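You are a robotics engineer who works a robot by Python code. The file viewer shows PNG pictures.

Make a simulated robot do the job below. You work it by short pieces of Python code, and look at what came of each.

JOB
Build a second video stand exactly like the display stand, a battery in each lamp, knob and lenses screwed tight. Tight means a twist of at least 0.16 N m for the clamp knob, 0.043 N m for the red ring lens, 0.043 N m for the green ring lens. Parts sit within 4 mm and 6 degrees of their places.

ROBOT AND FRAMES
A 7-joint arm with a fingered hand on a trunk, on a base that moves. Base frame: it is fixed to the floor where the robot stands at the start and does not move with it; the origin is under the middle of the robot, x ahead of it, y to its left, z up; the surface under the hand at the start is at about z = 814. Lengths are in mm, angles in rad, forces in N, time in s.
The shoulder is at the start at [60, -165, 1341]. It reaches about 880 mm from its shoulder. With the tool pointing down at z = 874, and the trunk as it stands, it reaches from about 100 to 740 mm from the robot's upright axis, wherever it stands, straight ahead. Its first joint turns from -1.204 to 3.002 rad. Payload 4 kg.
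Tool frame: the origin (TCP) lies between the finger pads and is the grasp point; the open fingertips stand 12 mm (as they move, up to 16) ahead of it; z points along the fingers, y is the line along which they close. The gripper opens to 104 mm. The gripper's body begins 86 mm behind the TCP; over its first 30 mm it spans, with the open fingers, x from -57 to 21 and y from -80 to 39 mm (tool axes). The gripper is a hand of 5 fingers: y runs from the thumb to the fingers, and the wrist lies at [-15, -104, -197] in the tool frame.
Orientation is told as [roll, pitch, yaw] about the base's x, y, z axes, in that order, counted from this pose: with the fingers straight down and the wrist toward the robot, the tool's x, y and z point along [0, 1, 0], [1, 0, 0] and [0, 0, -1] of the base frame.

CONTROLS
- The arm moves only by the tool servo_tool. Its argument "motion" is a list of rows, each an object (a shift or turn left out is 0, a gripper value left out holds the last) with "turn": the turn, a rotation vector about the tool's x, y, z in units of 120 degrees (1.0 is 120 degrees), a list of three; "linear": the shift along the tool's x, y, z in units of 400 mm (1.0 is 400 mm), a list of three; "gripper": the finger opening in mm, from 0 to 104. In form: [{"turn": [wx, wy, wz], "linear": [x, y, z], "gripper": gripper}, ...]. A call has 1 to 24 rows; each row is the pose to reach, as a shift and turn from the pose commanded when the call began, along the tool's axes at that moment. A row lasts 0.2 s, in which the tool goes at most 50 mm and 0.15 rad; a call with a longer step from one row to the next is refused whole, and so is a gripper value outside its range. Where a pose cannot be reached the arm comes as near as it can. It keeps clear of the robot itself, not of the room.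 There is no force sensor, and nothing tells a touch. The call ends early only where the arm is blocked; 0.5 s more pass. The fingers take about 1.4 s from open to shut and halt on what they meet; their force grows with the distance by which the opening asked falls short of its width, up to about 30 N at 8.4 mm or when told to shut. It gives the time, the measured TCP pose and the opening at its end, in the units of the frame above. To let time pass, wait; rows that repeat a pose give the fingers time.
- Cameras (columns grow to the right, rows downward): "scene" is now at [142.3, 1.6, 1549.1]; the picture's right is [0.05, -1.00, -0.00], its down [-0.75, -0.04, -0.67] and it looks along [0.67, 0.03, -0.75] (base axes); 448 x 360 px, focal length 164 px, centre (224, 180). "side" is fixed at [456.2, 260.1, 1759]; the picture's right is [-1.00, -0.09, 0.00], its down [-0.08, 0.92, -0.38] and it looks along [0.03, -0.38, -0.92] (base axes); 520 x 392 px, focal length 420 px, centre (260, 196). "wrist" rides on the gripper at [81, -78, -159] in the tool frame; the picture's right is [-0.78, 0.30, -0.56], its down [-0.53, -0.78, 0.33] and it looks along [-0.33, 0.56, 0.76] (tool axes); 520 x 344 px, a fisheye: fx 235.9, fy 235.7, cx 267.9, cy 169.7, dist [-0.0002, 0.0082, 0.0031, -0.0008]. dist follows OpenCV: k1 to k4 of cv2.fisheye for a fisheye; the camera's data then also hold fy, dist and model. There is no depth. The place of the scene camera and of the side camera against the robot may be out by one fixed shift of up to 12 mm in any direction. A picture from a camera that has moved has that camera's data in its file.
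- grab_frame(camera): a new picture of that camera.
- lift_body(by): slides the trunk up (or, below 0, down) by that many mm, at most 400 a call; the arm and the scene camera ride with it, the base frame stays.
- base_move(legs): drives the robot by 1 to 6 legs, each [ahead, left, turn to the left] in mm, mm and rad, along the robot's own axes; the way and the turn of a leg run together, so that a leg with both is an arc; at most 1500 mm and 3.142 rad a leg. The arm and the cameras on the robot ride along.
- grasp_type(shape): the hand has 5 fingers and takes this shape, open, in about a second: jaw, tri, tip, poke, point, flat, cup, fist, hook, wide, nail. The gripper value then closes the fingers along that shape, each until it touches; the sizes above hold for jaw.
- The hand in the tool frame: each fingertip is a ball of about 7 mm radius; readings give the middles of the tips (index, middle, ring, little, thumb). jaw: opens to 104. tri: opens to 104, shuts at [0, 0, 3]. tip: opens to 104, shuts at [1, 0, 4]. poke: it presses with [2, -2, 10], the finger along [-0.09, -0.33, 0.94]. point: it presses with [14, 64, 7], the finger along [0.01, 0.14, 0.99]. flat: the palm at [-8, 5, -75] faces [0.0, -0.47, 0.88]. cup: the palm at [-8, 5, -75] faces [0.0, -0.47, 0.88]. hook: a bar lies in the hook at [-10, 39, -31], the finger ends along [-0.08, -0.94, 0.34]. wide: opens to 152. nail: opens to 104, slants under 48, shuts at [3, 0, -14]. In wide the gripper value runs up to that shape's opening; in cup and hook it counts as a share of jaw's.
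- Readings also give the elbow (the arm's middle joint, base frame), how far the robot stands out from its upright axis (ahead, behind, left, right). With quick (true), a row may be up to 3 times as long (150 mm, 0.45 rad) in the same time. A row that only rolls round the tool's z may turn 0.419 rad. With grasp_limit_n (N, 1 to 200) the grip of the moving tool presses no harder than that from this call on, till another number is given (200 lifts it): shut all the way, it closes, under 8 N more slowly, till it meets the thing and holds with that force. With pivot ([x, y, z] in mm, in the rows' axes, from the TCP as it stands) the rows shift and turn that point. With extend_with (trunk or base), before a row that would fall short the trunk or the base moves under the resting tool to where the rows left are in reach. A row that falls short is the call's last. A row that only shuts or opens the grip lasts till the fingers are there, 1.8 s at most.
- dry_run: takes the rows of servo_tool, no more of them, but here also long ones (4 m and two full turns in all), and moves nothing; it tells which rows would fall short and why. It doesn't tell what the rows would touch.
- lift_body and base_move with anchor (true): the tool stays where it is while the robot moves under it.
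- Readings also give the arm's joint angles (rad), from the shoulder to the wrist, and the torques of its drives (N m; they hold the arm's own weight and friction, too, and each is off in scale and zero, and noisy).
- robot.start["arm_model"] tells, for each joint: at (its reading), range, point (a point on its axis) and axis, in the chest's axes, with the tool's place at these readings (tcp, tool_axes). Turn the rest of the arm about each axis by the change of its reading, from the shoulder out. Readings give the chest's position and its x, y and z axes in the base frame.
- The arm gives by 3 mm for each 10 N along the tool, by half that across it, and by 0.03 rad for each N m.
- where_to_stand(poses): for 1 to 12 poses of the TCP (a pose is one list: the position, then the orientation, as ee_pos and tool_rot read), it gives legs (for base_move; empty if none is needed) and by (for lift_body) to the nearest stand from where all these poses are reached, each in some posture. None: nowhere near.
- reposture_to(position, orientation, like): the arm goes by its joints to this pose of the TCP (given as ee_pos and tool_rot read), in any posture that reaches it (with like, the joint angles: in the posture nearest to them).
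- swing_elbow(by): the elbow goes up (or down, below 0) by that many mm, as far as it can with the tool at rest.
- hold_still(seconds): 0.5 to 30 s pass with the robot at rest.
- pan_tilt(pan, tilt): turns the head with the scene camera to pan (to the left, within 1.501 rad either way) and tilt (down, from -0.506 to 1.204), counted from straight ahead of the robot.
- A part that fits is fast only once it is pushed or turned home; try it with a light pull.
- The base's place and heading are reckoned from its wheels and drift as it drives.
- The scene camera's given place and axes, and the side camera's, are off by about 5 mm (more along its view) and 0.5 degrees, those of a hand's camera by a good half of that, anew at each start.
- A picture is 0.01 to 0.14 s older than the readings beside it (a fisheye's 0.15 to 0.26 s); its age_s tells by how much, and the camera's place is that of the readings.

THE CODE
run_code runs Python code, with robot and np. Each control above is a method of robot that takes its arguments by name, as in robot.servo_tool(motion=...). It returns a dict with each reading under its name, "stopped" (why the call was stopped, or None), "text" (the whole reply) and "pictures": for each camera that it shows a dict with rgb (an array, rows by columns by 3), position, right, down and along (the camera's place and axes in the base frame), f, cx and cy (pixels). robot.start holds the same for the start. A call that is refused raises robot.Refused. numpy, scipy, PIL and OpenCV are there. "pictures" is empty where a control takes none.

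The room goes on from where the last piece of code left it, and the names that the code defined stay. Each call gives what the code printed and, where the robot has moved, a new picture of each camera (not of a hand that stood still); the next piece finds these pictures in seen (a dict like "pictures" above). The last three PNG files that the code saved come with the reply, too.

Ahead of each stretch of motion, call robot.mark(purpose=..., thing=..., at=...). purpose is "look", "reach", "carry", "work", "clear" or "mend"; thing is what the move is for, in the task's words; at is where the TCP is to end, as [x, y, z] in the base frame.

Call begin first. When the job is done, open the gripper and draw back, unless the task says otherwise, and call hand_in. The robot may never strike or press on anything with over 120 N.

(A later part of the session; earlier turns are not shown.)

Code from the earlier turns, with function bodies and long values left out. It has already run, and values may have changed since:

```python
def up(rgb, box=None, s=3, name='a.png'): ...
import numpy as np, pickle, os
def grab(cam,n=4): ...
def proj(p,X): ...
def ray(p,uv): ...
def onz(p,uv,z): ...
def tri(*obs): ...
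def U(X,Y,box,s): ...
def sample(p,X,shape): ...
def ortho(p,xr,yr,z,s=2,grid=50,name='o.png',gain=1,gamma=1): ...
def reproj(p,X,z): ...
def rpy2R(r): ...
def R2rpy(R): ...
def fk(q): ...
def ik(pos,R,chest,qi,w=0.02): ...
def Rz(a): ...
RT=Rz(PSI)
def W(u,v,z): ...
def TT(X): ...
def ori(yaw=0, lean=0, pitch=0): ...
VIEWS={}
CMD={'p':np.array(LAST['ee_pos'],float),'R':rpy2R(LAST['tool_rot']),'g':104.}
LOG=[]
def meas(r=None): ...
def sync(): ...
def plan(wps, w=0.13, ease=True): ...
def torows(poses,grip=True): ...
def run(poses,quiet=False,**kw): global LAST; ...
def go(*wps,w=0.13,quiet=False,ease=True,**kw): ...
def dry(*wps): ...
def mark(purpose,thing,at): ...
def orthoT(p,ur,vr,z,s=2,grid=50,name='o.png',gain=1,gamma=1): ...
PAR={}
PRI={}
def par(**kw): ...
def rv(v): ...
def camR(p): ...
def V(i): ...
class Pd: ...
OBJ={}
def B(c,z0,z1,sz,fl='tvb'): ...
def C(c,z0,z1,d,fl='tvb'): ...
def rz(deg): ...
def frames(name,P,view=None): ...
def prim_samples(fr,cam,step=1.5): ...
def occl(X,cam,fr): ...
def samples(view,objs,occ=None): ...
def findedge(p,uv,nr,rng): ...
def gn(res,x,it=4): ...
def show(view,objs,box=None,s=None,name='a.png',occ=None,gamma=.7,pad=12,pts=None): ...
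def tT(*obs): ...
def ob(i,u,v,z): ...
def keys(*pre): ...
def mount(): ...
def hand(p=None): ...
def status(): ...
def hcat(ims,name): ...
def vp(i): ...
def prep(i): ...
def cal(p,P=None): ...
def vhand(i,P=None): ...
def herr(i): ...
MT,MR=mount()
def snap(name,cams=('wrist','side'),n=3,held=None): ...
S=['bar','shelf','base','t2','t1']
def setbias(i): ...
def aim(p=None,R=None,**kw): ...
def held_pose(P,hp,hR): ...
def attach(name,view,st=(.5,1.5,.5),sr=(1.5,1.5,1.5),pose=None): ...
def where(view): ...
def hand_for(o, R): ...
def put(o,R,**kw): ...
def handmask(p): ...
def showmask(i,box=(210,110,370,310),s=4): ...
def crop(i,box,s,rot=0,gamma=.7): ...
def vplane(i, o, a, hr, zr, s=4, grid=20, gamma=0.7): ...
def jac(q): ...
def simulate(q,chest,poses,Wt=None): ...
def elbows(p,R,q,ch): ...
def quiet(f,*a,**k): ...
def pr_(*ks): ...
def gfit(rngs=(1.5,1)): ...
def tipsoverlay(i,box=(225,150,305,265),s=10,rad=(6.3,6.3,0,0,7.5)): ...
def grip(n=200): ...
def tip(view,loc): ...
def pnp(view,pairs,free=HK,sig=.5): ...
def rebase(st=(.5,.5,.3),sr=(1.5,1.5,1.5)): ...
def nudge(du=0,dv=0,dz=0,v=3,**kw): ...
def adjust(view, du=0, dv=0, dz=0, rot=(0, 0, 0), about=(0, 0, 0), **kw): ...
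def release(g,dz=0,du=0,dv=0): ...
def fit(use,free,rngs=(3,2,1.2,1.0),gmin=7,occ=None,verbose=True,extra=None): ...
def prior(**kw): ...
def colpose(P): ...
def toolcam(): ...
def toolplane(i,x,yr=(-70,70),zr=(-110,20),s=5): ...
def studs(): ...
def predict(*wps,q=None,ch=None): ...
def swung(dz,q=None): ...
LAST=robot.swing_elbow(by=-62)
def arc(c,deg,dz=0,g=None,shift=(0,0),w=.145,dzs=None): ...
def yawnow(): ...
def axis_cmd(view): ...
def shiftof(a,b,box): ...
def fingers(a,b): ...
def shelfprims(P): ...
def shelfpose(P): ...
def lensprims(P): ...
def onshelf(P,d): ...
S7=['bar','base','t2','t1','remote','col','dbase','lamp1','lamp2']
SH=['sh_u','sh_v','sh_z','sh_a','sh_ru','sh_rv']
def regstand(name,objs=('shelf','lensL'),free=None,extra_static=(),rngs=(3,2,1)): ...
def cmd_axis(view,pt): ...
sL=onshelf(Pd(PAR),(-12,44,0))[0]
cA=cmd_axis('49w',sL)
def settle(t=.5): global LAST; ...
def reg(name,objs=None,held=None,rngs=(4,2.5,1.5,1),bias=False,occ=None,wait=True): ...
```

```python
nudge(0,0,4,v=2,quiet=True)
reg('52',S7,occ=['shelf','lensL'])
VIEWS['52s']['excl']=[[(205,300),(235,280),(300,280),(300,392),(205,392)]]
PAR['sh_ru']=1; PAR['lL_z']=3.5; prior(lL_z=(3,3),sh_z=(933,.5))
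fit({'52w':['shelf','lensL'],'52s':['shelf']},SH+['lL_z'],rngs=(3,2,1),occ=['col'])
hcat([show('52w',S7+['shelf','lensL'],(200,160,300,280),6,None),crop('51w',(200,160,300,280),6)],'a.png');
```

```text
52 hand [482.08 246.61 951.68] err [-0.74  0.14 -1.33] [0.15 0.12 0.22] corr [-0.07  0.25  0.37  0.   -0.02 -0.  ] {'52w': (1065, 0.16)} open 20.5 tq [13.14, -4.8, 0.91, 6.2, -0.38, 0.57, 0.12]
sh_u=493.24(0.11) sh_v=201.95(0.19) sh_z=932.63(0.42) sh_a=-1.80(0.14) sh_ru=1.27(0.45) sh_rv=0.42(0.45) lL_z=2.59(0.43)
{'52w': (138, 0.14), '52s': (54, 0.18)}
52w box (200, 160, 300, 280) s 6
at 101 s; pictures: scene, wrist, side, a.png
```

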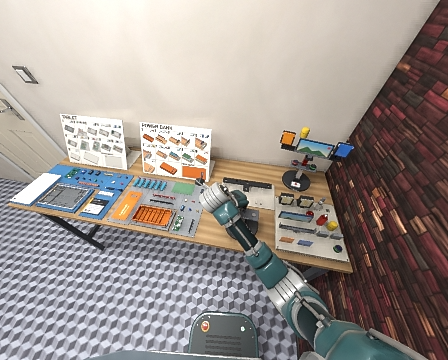

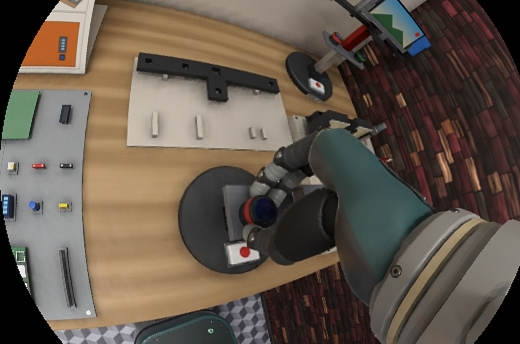

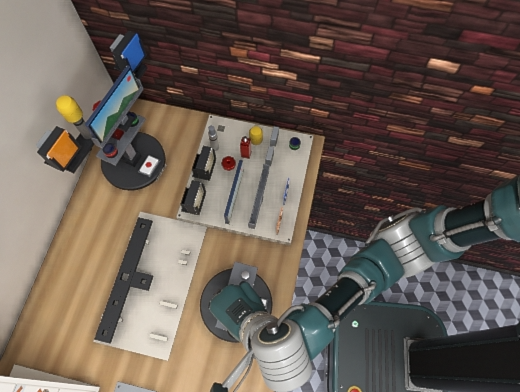

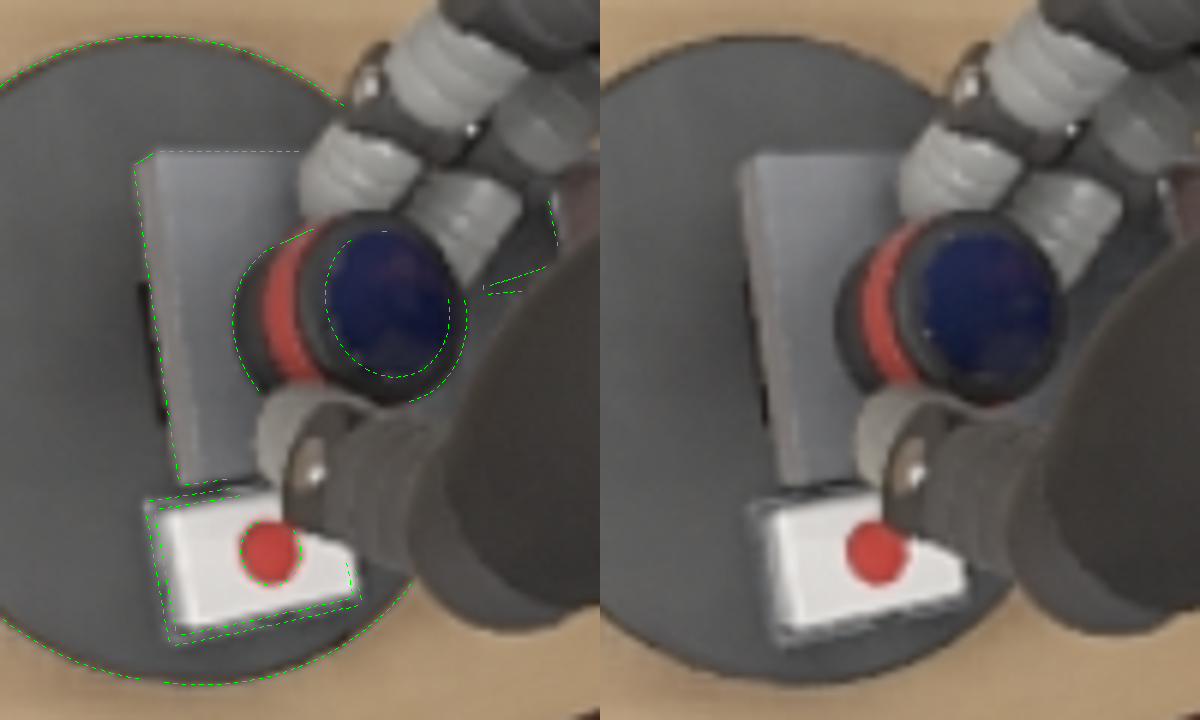

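```python
nudge(0,0,2.5,v=2,quiet=True)
reg('53',S7,occ=['shelf','lensL'])
VIEWS['53s']['excl']=[[(205,300),(235,280),(300,280),(300,392),(205,392)]]
PAR['sh_ru']=2; PAR['lL_z']=3.5
fit({'53w':['shelf','lensL'],'53s':['shelf']},SH+['lL_z'],rngs=(3,2,1),occ=['col'])
hcat([show('53w',S7+['shelf','lensL'],(200,160,300,280),6,None),crop('52w',(200,160,300,280),6)],'a.png');
```

```text
53 hand [481.65 245.87 954.65] err [-1.17 -0.6  -0.87] [0.16 0.18 0.17] corr [-0.18 -0.47 -0.27  0.16 -0.05 -0.02] {'53w': (1076, 0.16)} open 20.4 tq [14.03, -5.2, 0.37, 6.54, -0.24, 0.77, 0.11]
sh_u=493.41(0.12) sh_v=201.58(0.21) sh_z=933.08(0.42) sh_a=-1.39(0.14) sh_ru=4.20(0.43) sh_rv=-0.38(0.49) lL_z=2.57(0.40)
{'53w': (130, 0.16), '53s': (55, 0.28)}
53w box (200, 160, 300, 280) s 6
at 103 s; pictures: scene, wrist, side, a.png
```

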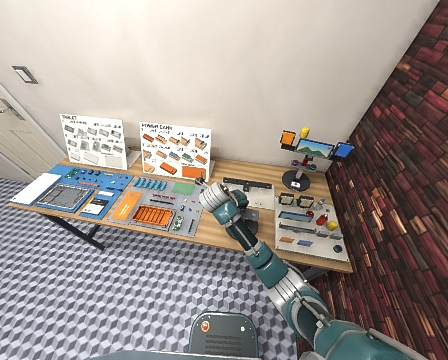

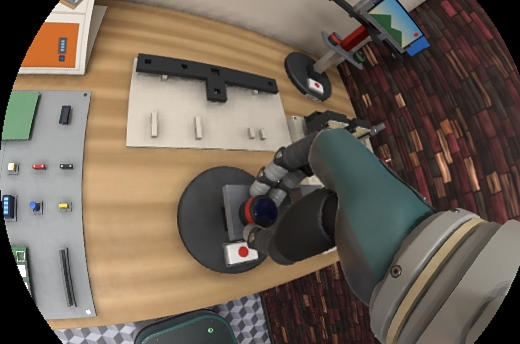

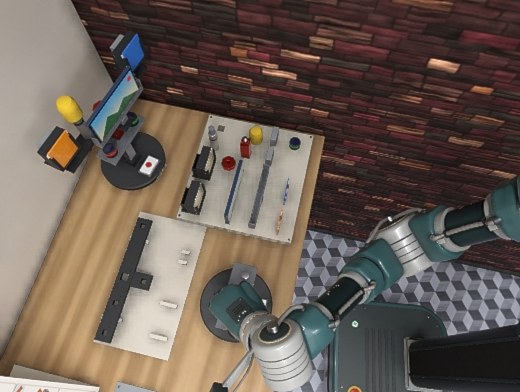

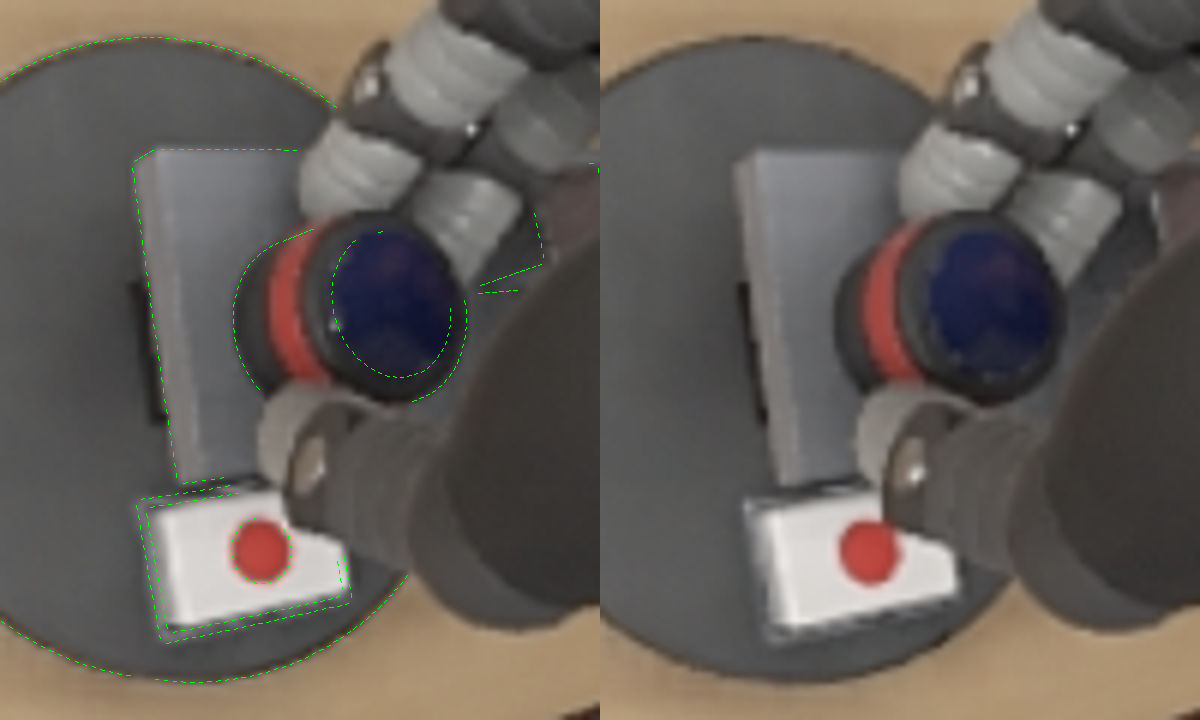

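```python
import inspect
from PIL import Image
for c in ['wrist','side','scene']:
    r=robot.grab_frame(camera=c)
    im=r['pictures'][c]['rgb']
    Image.fromarray(im).resize((im.shape[1]*2,im.shape[0]*2),Image.LANCZOS).save(f'/tmp/cur_{c}.png')
print(list(OBJ.keys()))
print({k:round(v,2) for k,v in PAR.items() if not k[0].isdigit() and not k.startswith('v')})
```

```text
['bar', 'shelf', 'base', 'remote', 't2', 't1', 'dbase', 'col', 'red', 'mic', 'lensR', 'lensG', 'lamp1', 'lamp2', 'col0', 'dot', 'dshelf', 'dbar', 'shelf0', 'lensL']
{'wtx': 3.74, 'wrx': -0.05, 'wty': 0.57, 'wry': -0.23, 'wtz': -3.08, 'wrz': -0.07, 'stx': 1.67, 'srx': -0.5, 'sty': -5.95, 'sry': 0.07, 'stz': 2.86, 'srz': -0.19, 'ctx': 0.0, 'crx': 0.0, 'cty': 0.0, 'cry': 0.0, 'ctz': 0.0, 'crz': 0.0, 'o0x': -1.71, 'o0y': 1.49, 'o0r': 0.11, 'bar_u': 749.67, 'bar_v': 202.25, 'bar_z': 823.25, 'bar_a': 0.15, 'bar_L': 279.61, 'bar_W': 33.82, 'bar_T': 9.77, 'bar_tab': 60.0, 'bar_h': 10.6, 'bar_H': 16.56, 'bar_l': 121.99, 'bar_m': 58.04, 'bar_c': 44.02, 'sh_u': 493.41, 'sh_v': 201.58, 'sh_z': 933.08, 'sh_a': -1.39, 'sh_L': 129.78, 'sh_W': 48.28, 'sh_T': 7.48, 'sh_o': 7.83, 'sh_H': 16.98, 'sh_s': 43.96, 'sh_so': 11.96, 'sh_d': 15.35, 'sh_sh': 4.21, 'b_u': 493.78, 'b_v': 201.47, 'b_z': 812.65, 'b_a': -0.82, 'b_D': 159.44, 'b_S': 32.67, 'b_sh': 22.1, 'b_H': 17.4, 'b_fo': 50.15, 'b_fL': 51.21, 'b_fW': 33.34, 'b_fh': 7.29, 'rm_u': 444.32, 'rm_v': 201.83, 'rm_z': 825.28, 'rm_a': -0.95, 'rm_L': 43.88, 'rm_W': 25.44, 'rm_T': 9.85, 'rm_d': 15.42, 'rm_o': 0.04, 'rm_oz': 1.31, 't2_u': 690.32, 't2_v': 194.74, 't2_z': 802.97, 't2_L': 304.71, 't2_W': 167.72, 't2_a': 0.11, 't1_u': 542.51, 't1_v': -103.39, 't1_z': 822.55, 't1_L': 290.79, 't1_W': 275.62, 't1_a': 0.12, 'b_ft': 2.08, 'h_x': 0.24, 'h_y': 1.91, 'h_z': -0.02, 'h_a':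 0.2, 'h_b': -0.17, 'h_c': 0.0, 'b_T': 11.96, 'd_u': 835.3, 'd_v': -82.55, 'd_a': -12.02, 'd_z': 812.91, 'd_rz': 13.01, 'c_u': 494.0, 'c_v': 201.68, 'c_z': 924.87, 'c_a': -0.69, 'c_S': 21.48, 'c_s': 15.64, 'c_h': 26.82, 'c_L': 91.5, 'c_p': 17.3, 'r_u': 559.92, 'r_v': -158.11, 'r_z': 883.72, 'r_a': -0.07, 'r_S': 21.89, 'r_s': 15.79, 'r_h': 7.98, 'r_L': 63.0, 'r_d': 5.54, 'r_t': 22.55, 'm_u': 640.05, 'm_v': -157.8, 'm_z': 823.14, 'm_a': -0.0, 'm_D': 19.64, 'm_L': 73.9, 'm_d': 13.81, 'm_t': 93.79, 'lr_u': 481.92, 'lr_v': 246.65, 'lr_z': 932.76, 'lg_u': 446.54, 'lg_v': -209.3, 'lg_z': 823.3, 'l_D': 27.34, 'l_H': 19.24, 'lp1_u': 639.71, 'lp1_v': 2.47, 'lp1_z': 901.45, 'lp1_a': 0.06, 'lp2_u': 639.99, 'lp2_v': -87.8, 'lp2_z': 901.23, 'lp2_a': 0.06, 'lp_W': 59.27, 'lp_T': 20.8, 'lp_H': 58.0, 'c_s2': 15.61, 'c0_u': 640.6, 'c0_v': -215.64, 'c0_z': 913.66, 'c0_a': 0.46, 'c_ru': 0.05, 'c_rv': 0.02, 'rm_ru': -1.52, 'rm_rv': -1.63, 'ds_z': 933.76, 'db_z': 1024.13, 'dl_H': 19.34, 'l_g': 20.45, 'l_gz': 0.63, 's0_u': 644.78, 's0_v': 271.39, 's0_z': 821.14, 's0_a': -0.9, 'sh_ru': 4.2, 'sh_rv': -0.38, 'lL_x': 0, 'lL_y': 0, 'lL_z': 2.57}
at 103 s; pictures: cur_wrist.png, cur_side.png, cur_scene.png
```

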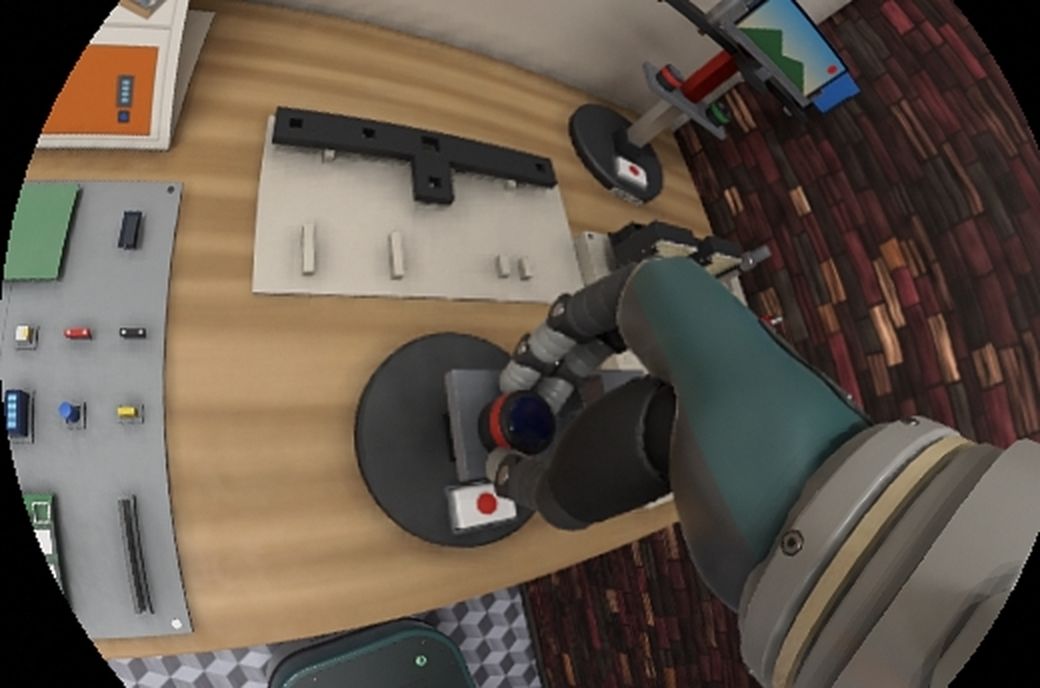

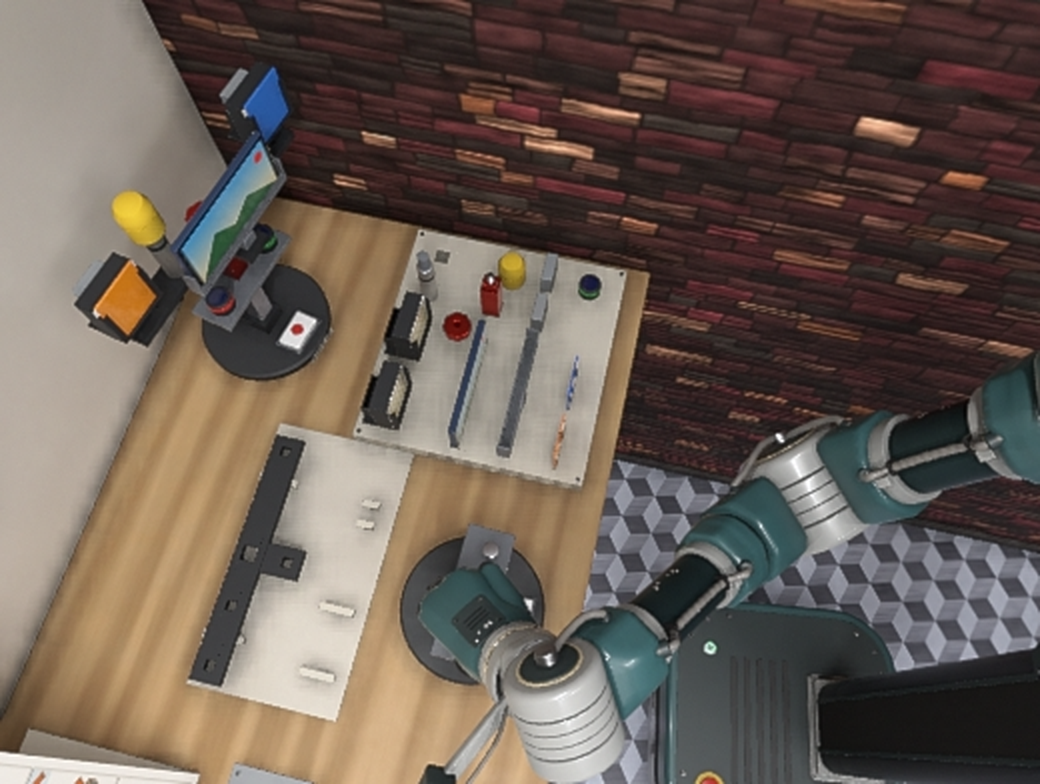

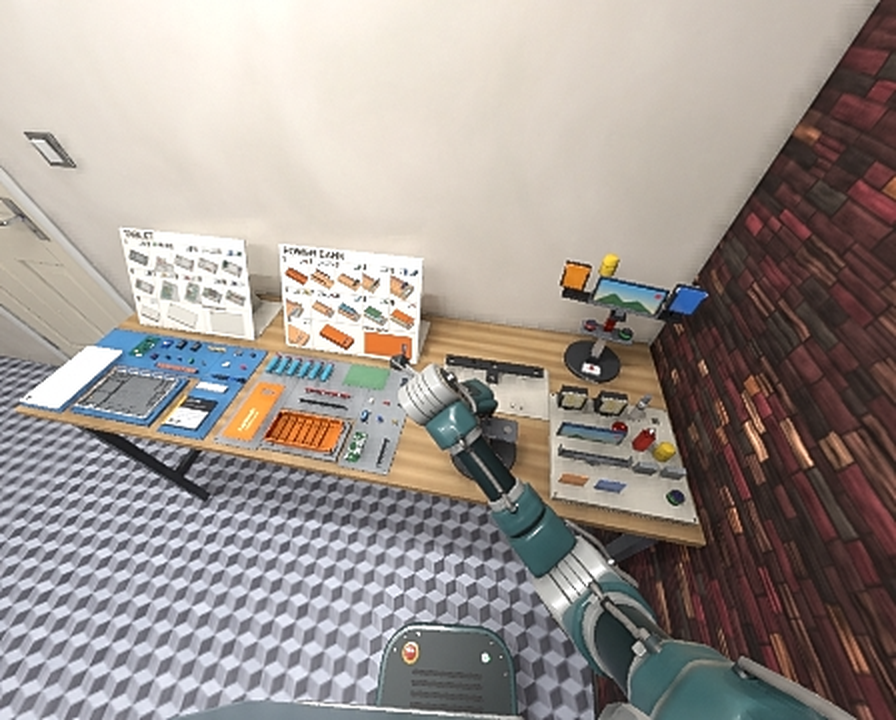

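```python
for c,r in LOG[-16:]:
    y=TT(c['R'][:,1]); print(TT(c['p']).round(1),round(np.degrees(np.arctan2(y[1],y[0])),1),c['g'],'|',r['time_s'],TT(r['ee_pos']).round(1),r['opening'],r['joint torques'],r['fingertips'][0],r['fingertips'][1],r['fingertips'][4])
print(list(VIEWS.keys())[-24:])
```

```text
[ 443.9 -134.6  837.6] 0.0 37.0 | 71.1 [ 442.5 -134.8  837.4] 36.8 [4.99, 8.48, 3.19, 5.95, 0.12, 0.85, 0.03] [9.6, 26.4, 4.2] [-9.1, 25.8, 3.7] [-0.1, -27.5, 2.5]
[ 443.9 -134.6  837.6] 0.0 0.0 | 72.2 [ 442.7 -134.8  837.9] 20.1 [4.3, 8.75, 3.23, 5.83, 0.18, 0.88, 0.07] [8.7, 18.4, 4.4] [-8.4, 17.2, 4.7] [-0.3, -19.8, 3.0]
[485.2 244.9 965.1] 124.4 0.0 | 77.8 [483.9 246.4 965.7] 19.9 [17.4, 1.06, 3.76, 4.96, 0.92, 0.2, 0.08] [9.1, 16.6, 4.6] [-8.0, 15.8, 3.8] [1.3, -19.0, 2.9]
[485.2 244.9 957.4] 125.0 0.0 | 78.4 [483.7 243.9 957.7] 19.9 [17.39, 0.33, 3.75, 4.94, 1.01, 0.08, 0.02] [9.1, 16.6, 4.6] [-8.0, 15.8, 3.8] [1.3, -19.0, 2.9]
[485.4 245.7 950.2] 125.0 0.0 | 79.5 [483.7 247.  949.8] 19.9 [17.06, 0.69, 3.77, 4.87, 0.89, 0.18, 0.02] [8.3, 17.4, 3.9] [-8.0, 15.8, 3.8] [1.3, -19.0, 2.9]
[485.4 246.  947.9] 125.0 0.0 | 80.3 [484.  247.4 949. ] 20.4 [16.55, 1.08, 3.25, 4.25, 0.59, 0.0, 0.06] [8.3, 17.4, 3.9] [-8.0, 15.8, 3.8] [1.3, -19.0, 2.9]
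[483.6 244.7 947.1] 45.0 0.0 | 83.0 [482.1 246.  949. ] 20.6 [12.18, 1.27, 2.01, 5.18, 0.16, 0.5, 0.02] [8.3, 17.4, 3.9] [-8.0, 15.8, 3.8] [1.3, -19.0, 2.9]
[482.5 246.5 946.7] -35.0 0.0 | 85.7 [481.1 246.8 948.3] 19.4 [11.88, -4.1, 0.47, 5.4, -0.31, 0.23, 0.07] [7.9, 17.3, 4.2] [-8.9, 16.1, 4.0] [0.5, -18.9, 2.7]
[482.5 246.5 947.3] -35.0 33 | 87.2 [480.7 247.4 947.2] 33.9 [12.47, -2.92, 1.0, 5.74, -0.53, 0.27, 0.07] [9.1, 24.2, 4.6] [-8.4, 23.6, 3.9] [0.3, -25.1, 3.0]
[485.3 243.8 954.3] 125.0 33 | 91.9 [482.9 243.9 954.7] 33.7 [18.11, 0.97, 4.69, 3.74, 0.83, 0.1, 0.08] [9.1, 24.2, 4.6] [-8.4, 23.6, 3.9] [0.3, -25.1, 3.0]
[482.9 246.4 948.3] 125.2 33.0 | 92.8 [482.4 247.1 949. ] 33.7 [18.16, 0.58, 4.77, 3.63, 0.82, 0.27, 0.05] [9.1, 24.2, 4.6] [-8.4, 23.6, 3.9] [0.3, -25.1, 3.0]
[482.9 246.4 948.3] 125.2 0.0 | 94.1 [482.4 247.6 949.2] 20.7 [17.81, 1.6, 4.94, 3.69, 0.64, 0.05, 0.04] [8.6, 17.2, 3.8] [-9.5, 17.2, 4.1] [-0.6, -19.9, 2.6]
[483.1 244.8 950.5] 125.1 0.0 | 95.2 [482.7 244.7 950.9] 20.1 [17.81, 2.4, 4.85, 3.52, 0.5, -0.01, 0.06] [8.6, 17.2, 3.8] [-9.5, 17.2, 4.1] [-0.3, -19.9, 2.8]
[482.8 246.5 949. ] -34.9 0.0 | 99.7 [482.7 246.  949.5] 21.2 [12.83, -4.0, 0.77, 5.72, -0.18, 0.44, 0.15] [8.6, 17.2, 3.8] [-8.7, 15.7, 4.4] [-0.3, -19.9, 2.8]
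[482.8 246.5 953. ] -34.9 0.0 | 100.8 [482.6 247.7 951.9] 20.5 [13.37, -4.58, 1.12, 6.07, -0.36, 0.49, 0.08] [8.6, 17.2, 3.8] [-9.2, 17.2, 4.3] [-0.3, -19.9, 2.8]
[482.8 246.5 955.5] -34.9 0.0 | 102.0 [481.3 245.8 953.8] 20.2 [14.37, -5.15, 0.81, 6.87, -0.33, 0.67, 0.09] [8.6, 17.2, 3.8] [-8.8, 17.0, 5.0] [-0.3, -19.9, 2.8]
['43w', '43s', '44w', '44s', '45w', '45s', '46w', '46s', '47w', '47s', '48w', '48s', '49w', '49s', '50w', '50s', '50bw', '50bs', '51w', '51s', '52w', '52s', '53w', '53s']
at 103 s; pictures: none, as the robot has not moved
```

```python
mark('work','red ring lens',W(482.8,246.5,950.3))
go(dict(p=W(483.3,246.3,950.3),v=3))
regstand('54',free=SH+['lL_z'])
print(SH, onshelf(Pd(PAR),[-12,44,0])[0])
show('54w',['shelf','lensL'],box=(210,170,300,260),s=10,name='a.png')
```

```text
t 103.3 T [481.23 244.86 951.3 ] err [-2.07 -1.44  1.  ] [0.09 0.14 0.25] ee-err [-1.76 -0.07  0.7 ] open 20.4 tq [12.4, -3.12, 0.66, 5.6, -0.36, 0.34, 0.07] 
54 hand [482.53 246.29 950.09] err [-0.77 -0.01 -0.21] [0.21 0.05 0.3 ] corr [-1.02 -0.44  0.49  0.11 -0.12 -0.06] {'54w': (1071, 0.16)} open 20.4 tq [12.13, -2.74, 1.03, 5.37, -0.39, 0.24, 0.04]
sh_u=493.43(0.18) sh_v=201.76(0.30) sh_z=932.72(0.46) sh_a=-2.32(0.24) sh_ru=-0.20(0.80) sh_rv=0.83(0.43) lL_z=11.87(0.71)
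{'54w': (95, 0.16)}
['sh_u', 'sh_v', 'sh_z', 'sh_a', 'sh_ru', 'sh_rv'] [483.22 246.21 932.72]
54w box (210, 170, 300, 260) s 10
at 104 s; pictures: scene, wrist, side, a.png
```

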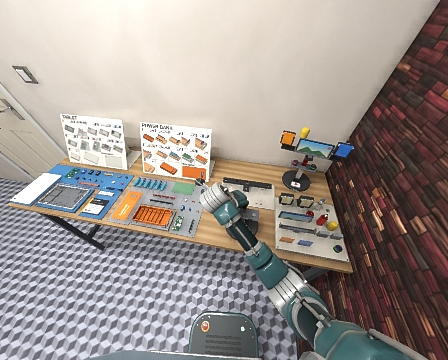

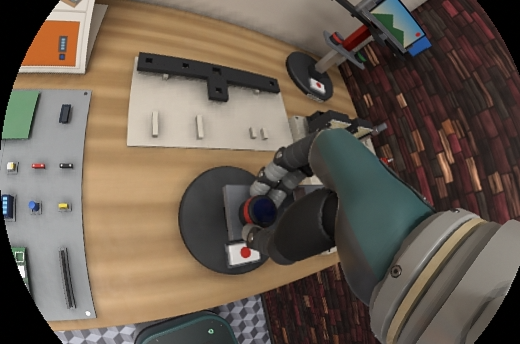

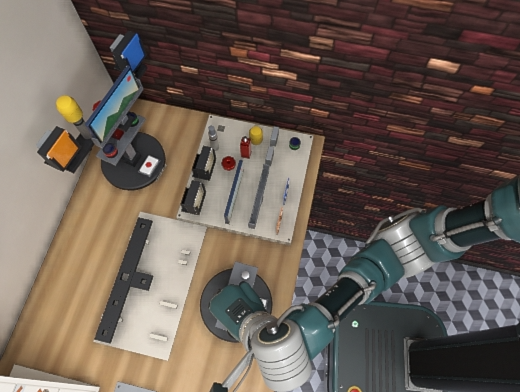

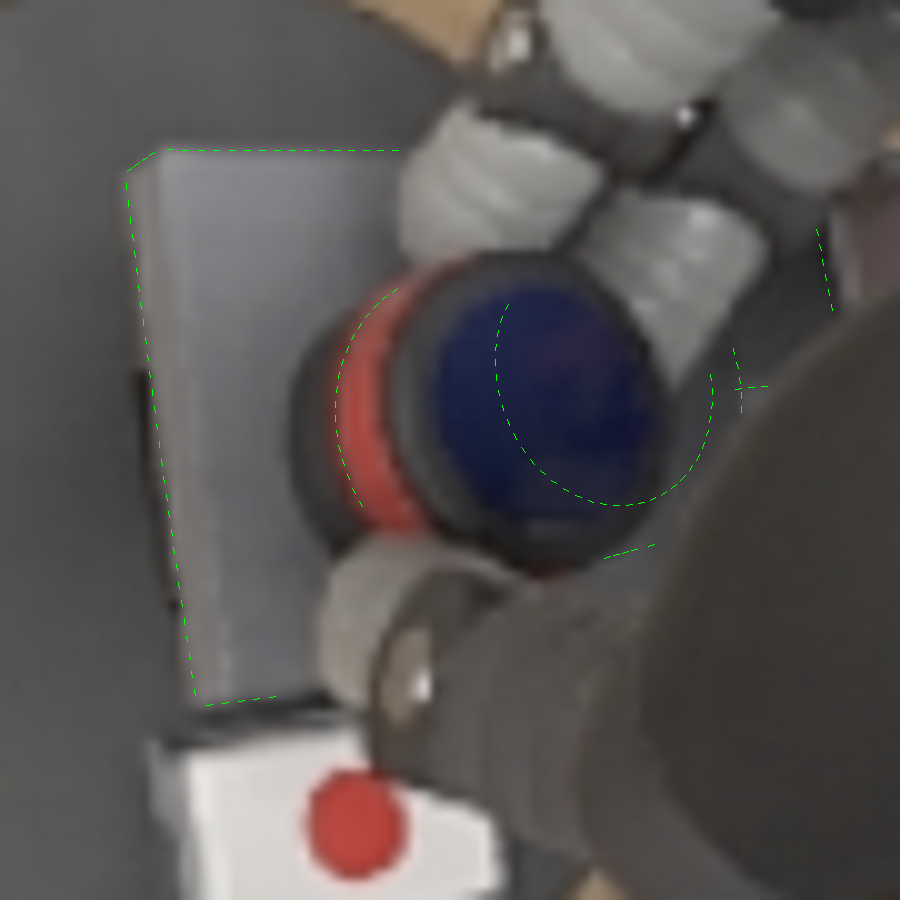

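```python
PAR['lL_z']=2.0
print(PRI['lL_z'],[ (k,PRI[k]) for k in SH])
fit({'54w':['shelf','lensL']},SH+['lL_z'],rngs=(2,1.5,1),occ=['col'])
show('54w',['shelf','lensL'],box=(210,170,300,260),s=10,name='a.png')
```

```text
(3, 3) [('sh_u', (493.7, 0.4)), ('sh_v', (201.6, 0.4)), ('sh_z', (933, 0.5)), ('sh_a', (-1.6, 3.0)), ('sh_ru', (0.0, 4.0)), ('sh_rv', (0.0, 1.5))]
sh_u=493.40(0.17) sh_v=201.75(0.26) sh_z=932.67(0.43) sh_a=-2.33(0.21) sh_ru=-0.34(0.61) sh_rv=0.21(0.46) lL_z=2.53(0.55)
{'54w': (128, 0.19)}
54w box (210, 170, 300, 260) s 10
at 104 s; pictures: a.png
```

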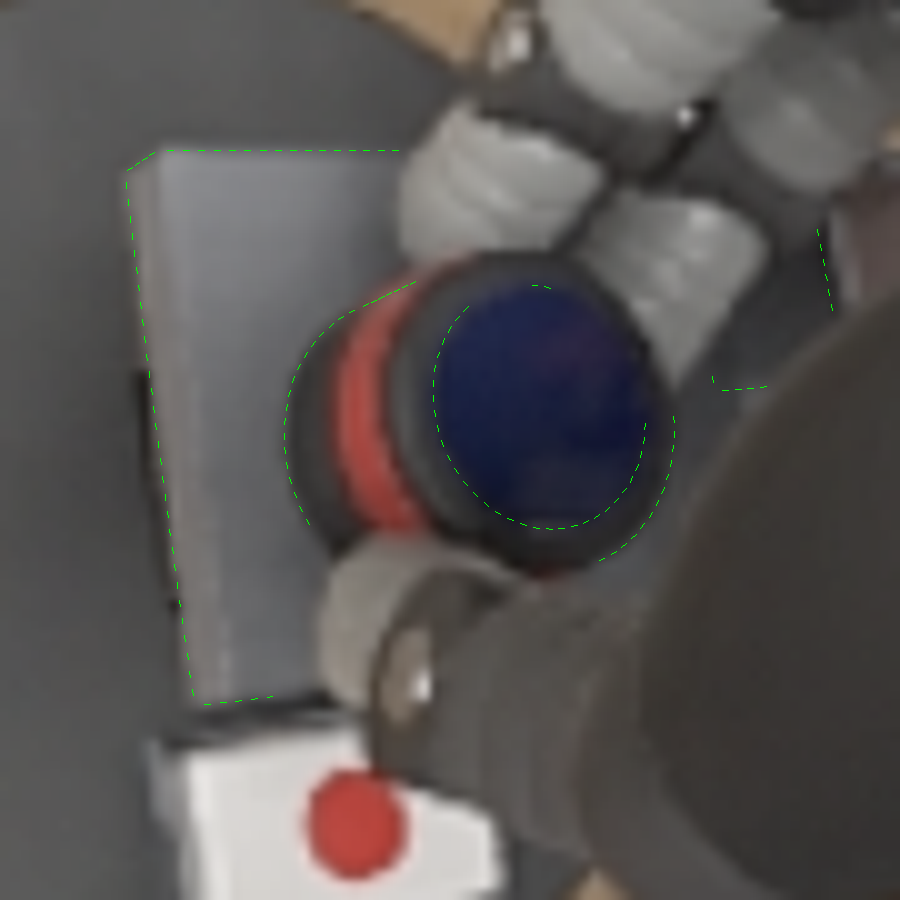

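```python
mark('reach','red ring lens',W(483.5,246.5,949))
release(33)
ps=arc((483.3,246.3),160,shift=(1.3,-0.3),dzs=lambda t:7*min(1,t*4)-8.3*max(0,(t-.75)*4))
run(ps)
PAR['sh_ru']=-2.;PAR['lL_z']=2.3
reg('55',S7,occ=['shelf','lensL'])
fit({'55w':['shelf','lensL']},SH+['lL_z'],rngs=(2.5,1.5,1),occ=['col'])
show('55w',['shelf','lensL'],box=(210,150,320,260),s=9,name='a.png')
```

```text
t 110.0 T [487.28 245.75 950.36] err [ 2.68 -0.25  1.36] [0.09 0.1  0.06] ee-err [-0.9   0.63  0.5 ] open 31.7 tq [18.0, 0.61, 4.63, 3.96, 0.98, 0.1, 0.04] 
55 hand [484.76 245.18 949.6 ] err [ 0.16 -0.82  0.6 ] [-0.02  0.09  0.11] corr [-0.89 -0.3  -0.29  0.01 -0.02 -0.1 ] {'55w': (646, 0.1)} open 31.7 tq [17.46, 0.54, 4.93, 3.73, 0.85, 0.27, 0.01]
sh_u=493.48(0.08) sh_v=201.88(0.11) sh_z=932.60(0.35) sh_a=-2.28(0.10) sh_ru=-1.04(0.43) sh_rv=-0.05(0.46) lL_z=2.01(0.44)
{'55w': (376, 0.22)}
55w box (210, 150, 320, 260) s 9
at 110 s; pictures: scene, wrist, side, a.png
```

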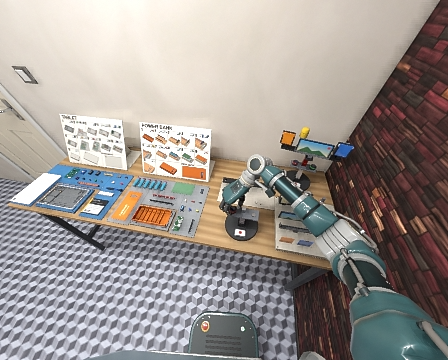

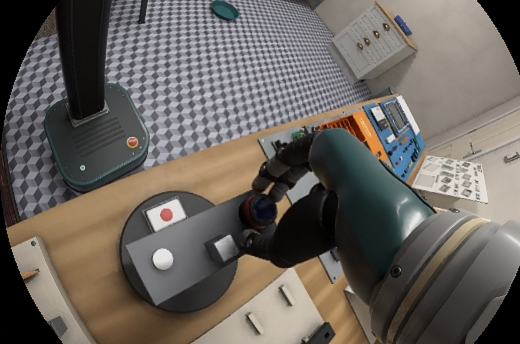

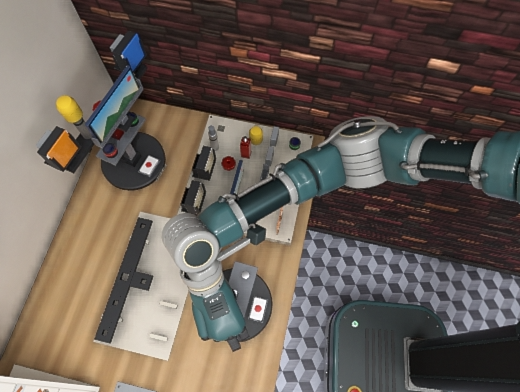

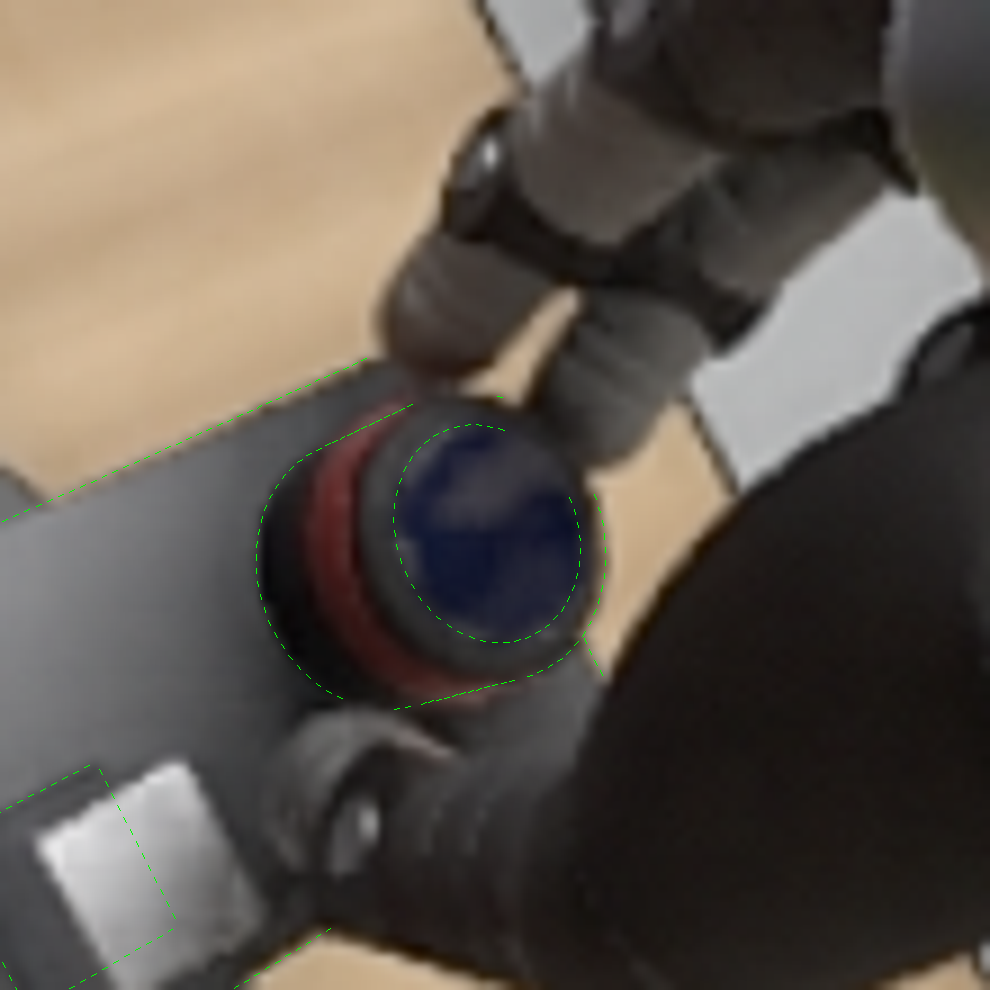

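```python
sv=dict(PAR)
for i in ['45w','46w','47w','48w','49w','50w','50bw','51w','52w','53w','54w','55w']:
    c=VIEWS[i]['cmd']; y=TT(c['R'][:,1]); print(i,TT(c['p']).round(1),round(np.degrees(np.arctan2(y[1],y[0]))),c['g'],TT(vhand(i)[0]))
def gapfit(i,ru0=-1,z0=2.2,rngs=(2,1.5,1,1)):
    PAR.update(sh_u=493.5,sh_v=201.8,sh_z=932.7,sh_a=-2,sh_ru=ru0,sh_rv=0,lL_z=z0)
    fit({i:['shelf','lensL']},SH+['lL_z'],rngs=rngs,occ=['col'])
for i,ru in [('47w',-3),('48w',-3),('49w',-3),('50w',-3),('50bw',-1),('51w',-1),('54w',0),('55w',-1)]:
    print(i); gapfit(i,ru)
PAR.update(sv)
```

```text
45w [483.6 244.7 947.1] 45 0.0 [482.93 244.4  947.59]
46w [482.5 246.5 946.7] -35 0.0 [481.26 246.98 947.54]
47w [482.5 246.5 947.3] -35 33 [480.8  247.63 946.75]
48w [485.3 243.8 954.3] 125 33 [485.5  244.23 954.92]
49w [483.1 244.8 950.5] 125 0.0 [483.25 244.42 950.84]
50w [482.8 246.5 949. ] -35 0.0 [483.36 247.11 948.27]
50bw [482.8 246.5 949. ] -35 0.0 [482.1  247.   949.08]
51w [482.8 246.5 949. ] -35 0.0 [482.32 246.89 949.18]
52w [482.8 246.5 953. ] -35 0.0 [482.08 246.61 951.68]
53w [482.8 246.5 955.5] -35 0.0 [481.65 245.87 954.65]
54w [483.3 246.3 950.3] -35 0.0 [482.53 246.29 950.09]
55w [484.6 246.  949. ] 125 33 [484.76 245.18 949.6 ]
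47w
sh_u=493.67(0.21) sh_v=201.72(0.25) sh_z=932.81(0.41) sh_a=-0.53(0.24) sh_ru=-4.75(0.64) sh_rv=-0.33(0.44) lL_z=3.19(0.64)
{'47w': (168, 0.2)}
48w
sh_u=493.31(0.08) sh_v=202.26(0.13) sh_z=932.94(0.37) sh_a=-0.82(0.10) sh_ru=-3.76(0.46) sh_rv=-0.30(0.49) lL_z=2.63(0.47)
{'48w': (379, 0.25)}
49w
sh_u=493.53(0.08) sh_v=201.36(0.10) sh_z=932.51(0.34) sh_a=-1.54(0.11) sh_ru=0.61(0.48) sh_rv=-0.38(0.50) lL_z=2.62(0.49)
{'49w': (353, 0.2)}
50w
sh_u=493.57(0.28) sh_v=201.70(0.26) sh_z=932.89(0.45) sh_a=-3.15(0.31) sh_ru=-3.16(0.78) sh_rv=-1.37(0.49) lL_z=3.07(0.66)
{'50w': (121, 0.2)}
50bw
sh_u=493.49(0.33) sh_v=201.67(0.26) sh_z=932.90(0.45) sh_a=-1.88(0.37) sh_ru=-1.88(0.67) sh_rv=-1.22(0.50) lL_z=2.40(0.63)
{'50bw': (112, 0.21)}
51w
sh_u=493.45(0.17) sh_v=201.73(0.25) sh_z=932.78(0.44) sh_a=-1.54(0.21) sh_ru=-2.03(0.62) sh_rv=0.21(0.43) lL_z=2.72(0.56)
{'51w': (128, 0.16)}
54w
sh_u=493.40(0.17) sh_v=201.75(0.26) sh_z=932.67(0.43) sh_a=-2.33(0.21) sh_ru=-0.34(0.61) sh_rv=0.20(0.46) lL_z=2.53(0.55)
{'54w': (128, 0.19)}
55w
sh_u=493.48(0.08) sh_v=201.87(0.11) sh_z=932.61(0.35) sh_a=-2.28(0.10) sh_ru=-1.04(0.43) sh_rv=-0.05(0.46) lL_z=2.01(0.44)
{'55w': (377, 0.22)}
at 110 s; pictures: none, as the robot has not moved
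```

```python
def turn_to(yaw,p,dz=0,lift=0):
    # roll the hand about the upright through the TCP to this yaw, ending at command point p (table frame)
    c=TT(CMD['p']); d=np.array(p,float)-c; deg=yaw-yawnow()
    f=(lambda t:lift*min(1,t*4)+(d[2]-lift)*max(0,(t-.75)*4)) if lift else None
    return arc(c[:2],deg,dz=d[2],shift=d[:2],dzs=f)
mark('work','red ring lens',W(483.5,246.2,949.3))
go(dict(p=W(483.4,246.4,949.8),v=4),quiet=True)
grip(7)
run(turn_to(-35,(483.5,246.1,949.2)))
reg('56',S7,occ=['shelf','lensL']); gapfit('56w',-1,2)
fingers('54w','56w')
print(LAST['fingertips'])
show('56w',['shelf','lensL'],box=(210,170,300,260),s=10,name='a.png')
```

```text
t 112.3 T [484.7  245.5  948.69] err [ 1.3  -0.9  -1.11] [-0.04  0.11  0.01] ee-err [-0.62 -1.11  0.  ] open 20.0 tq [17.63, 0.0, 4.77, 4.44, 1.08, 0.32, 0.09] 
[[9.1, 17.3, 3.8], [-9.0, 19.4, 4.7], [-25.0, -6.8, -60.2], [-36.1, -8.5, -65.8], [-0.1, -18.5, 2.9]]
t 116.8 T [481.29 246.89 950.42] err [-2.21  0.79  1.22] [ 0.12  0.23 -0.21] ee-err [-1.12  2.06  2.2 ] open 20.2 tq [12.31, -2.51, 1.48, 5.41, -0.41, 0.15, 0.0] 
56 hand [481.83 247.2  950.07] err [-1.67  1.1   0.87] [ 0.05  0.28 -0.14] corr [-0.11  0.36  0.79 -0.03 -0.01  0.02] {'56w': (1070, 0.16)} open 20.2 tq [12.51, -2.36, 1.19, 5.1, -0.42, 0.16, 0.01]
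sh_u=493.80(0.20) sh_v=201.58(0.26) sh_z=933.06(0.45) sh_a=-1.51(0.24) sh_ru=-1.42(0.68) sh_rv=0.60(0.48) lL_z=2.51(0.52)
{'56w': (115, 0.16)}
54w 56w thumb ([0.3, -1.3], 0.93) index ([-0.2, -0.8], 0.92) middle ([0.7, -1.8], 0.8)
[[9.1, 17.3, 3.8], [-9.0, 17.6, 4.1], [-24.9, -4.8, -65.4], [-36.6, -5.7, -70.6], [1.4, -18.2, 3.1]]
56w box (210, 170, 300, 260) s 10
at 117 s; pictures: scene, wrist, side, a.png
```

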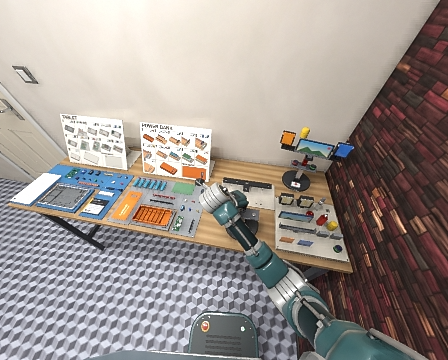

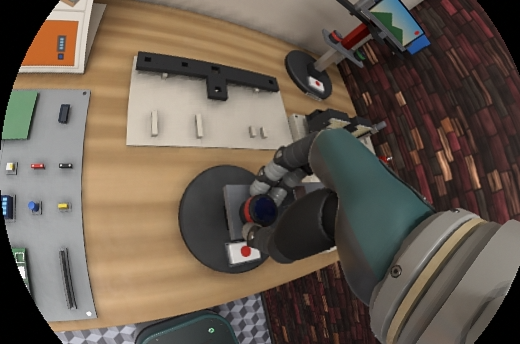

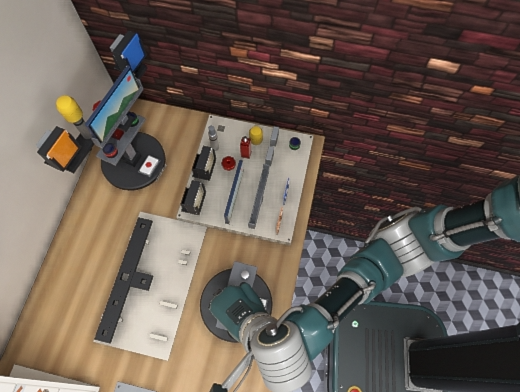

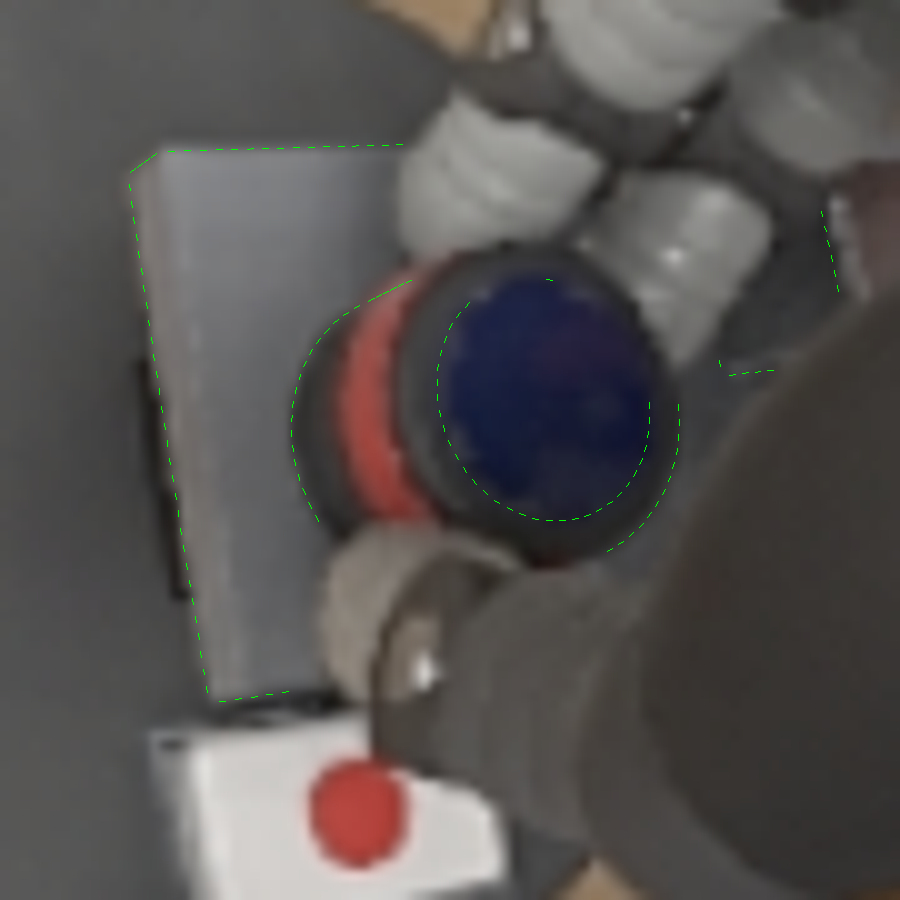

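```python
par(lL_a=(0,5),lL_b=(0,5))
def lensL2(P):
    o,R=onshelf(P,(-12+P.lL_x,44+P.lL_y,P.lL_z)); return o,R@rv(np.radians([P.lL_a,P.lL_b,0])),lensprims(P)
OBJ['lensL2']=lensL2
sv=dict(PAR)
for i,ru in [('47w',-4),('51w',-2),('52w',1),('53w',4),('54w',0),('56w',-1),('48w',-4),('49w',0),('55w',-1)]:
    PAR.update(sh_u=493.5,sh_v=201.8,sh_z=932.7,sh_a=-2,sh_ru=ru,sh_rv=0,lL_z=2.4,lL_a=0,lL_b=0)
    print(i); fit({i:['shelf','lensL2']},SH+['lL_z','lL_a','lL_b'],rngs=(2,1.5,1,1),occ=['col'])
PAR.update(sv)
hcat([crop(i,(215,175,295,255),5) for i in ['47w','53w','54w','56w']],'a.png')
for i in ['3w','4w','8w','9w','10w','11w','40w','41w']:
    c=V(i); X=RT@np.array([835,-82.6,940.]); d=c['position']-X; print(i,np.linalg.norm(d).round(),np.degrees(np.arcsin(d[2]/np.linalg.norm(d))).round(),proj(c,X))
```

```text
47w
sh_u=493.67(0.24) sh_v=201.56(0.27) sh_z=932.93(0.43) sh_a=-0.75(0.35) sh_ru=-5.63(0.94) sh_rv=0.16(1.00) lL_z=3.04(0.66) lL_a=1.94(1.25) lL_b=-1.01(1.50)
{'47w': (163, 0.19)}
51w
sh_u=493.43(0.18) sh_v=201.61(0.28) sh_z=932.91(0.46) sh_a=-1.66(0.27) sh_ru=-2.62(0.90) sh_rv=0.41(0.97) lL_z=2.53(0.59) lL_a=1.48(1.24) lL_b=-0.31(1.49)
{'51w': (127, 0.14)}
52w
sh_u=493.17(0.16) sh_v=201.72(0.30) sh_z=932.78(0.46) sh_a=-1.95(0.25) sh_ru=0.54(0.85) sh_rv=0.48(0.90) lL_z=2.08(0.52) lL_a=3.38(1.20) lL_b=0.26(1.38)
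{'52w': (139, 0.13)}
53w
sh_u=493.49(0.17) sh_v=201.55(0.32) sh_z=933.09(0.47) sh_a=-1.37(0.23) sh_ru=4.05(0.79) sh_rv=-0.03(0.88) lL_z=3.20(0.47) lL_a=-2.99(1.20) lL_b=-0.99(1.51)
{'53w': (130, 0.14)}
54w
sh_u=493.38(0.18) sh_v=201.62(0.29) sh_z=932.80(0.46) sh_a=-2.50(0.26) sh_ru=-0.95(0.88) sh_rv=0.65(0.92) lL_z=2.38(0.58) lL_a=1.26(1.19) lL_b=-0.93(1.47)
{'54w': (130, 0.15)}
56w
sh_u=493.80(0.19) sh_v=201.59(0.29) sh_z=933.06(0.47) sh_a=-1.42(0.27) sh_ru=-1.34(0.89) sh_rv=0.09(0.97) lL_z=1.64(0.54) lL_a=3.62(1.28) lL_b=1.98(1.55)
{'56w': (121, 0.16)}
48w
sh_u=493.30(0.08) sh_v=202.15(0.14) sh_z=932.98(0.38) sh_a=-0.91(0.13) sh_ru=-4.16(0.56) sh_rv=0.13(0.86) lL_z=2.92(0.73) lL_a=0.38(1.43) lL_b=-0.89(1.21)
{'48w': (371, 0.22)}
49w
sh_u=493.55(0.08) sh_v=201.34(0.10) sh_z=932.53(0.35) sh_a=-1.59(0.12) sh_ru=0.53(0.50) sh_rv=0.01(0.87) lL_z=1.98(0.71) lL_a=-2.70(1.14) lL_b=-0.50(1.16)
{'49w': (356, 0.18)}
55w
sh_u=493.47(0.08) sh_v=201.85(0.11) sh_z=932.64(0.35) sh_a=-2.31(0.12) sh_ru=-1.14(0.48) sh_rv=0.18(0.87) lL_z=2.15(0.67) lL_a=0.42(1.06) lL_b=-0.38(1.16)
{'55w': (379, 0.23)}
3w 390.0 12.0 [[407.65 136.9 ]]
4w 354.0 5.0 [[432.65 122.09]]
8w 616.0 8.0 [[417.29 119.25]]
9w 372.0 31.0 [[268.21  73.34]]
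10w 323.0 31.0 [[241.42  32.45]]
11w 288.0 19.0 [[275.58 -12.43]]
40w 486.0 13.0 [[323.14   1.16]]
41w 476.0 8.0 [[340.18 -15.55]]
at 117 s; pictures: a.png
```

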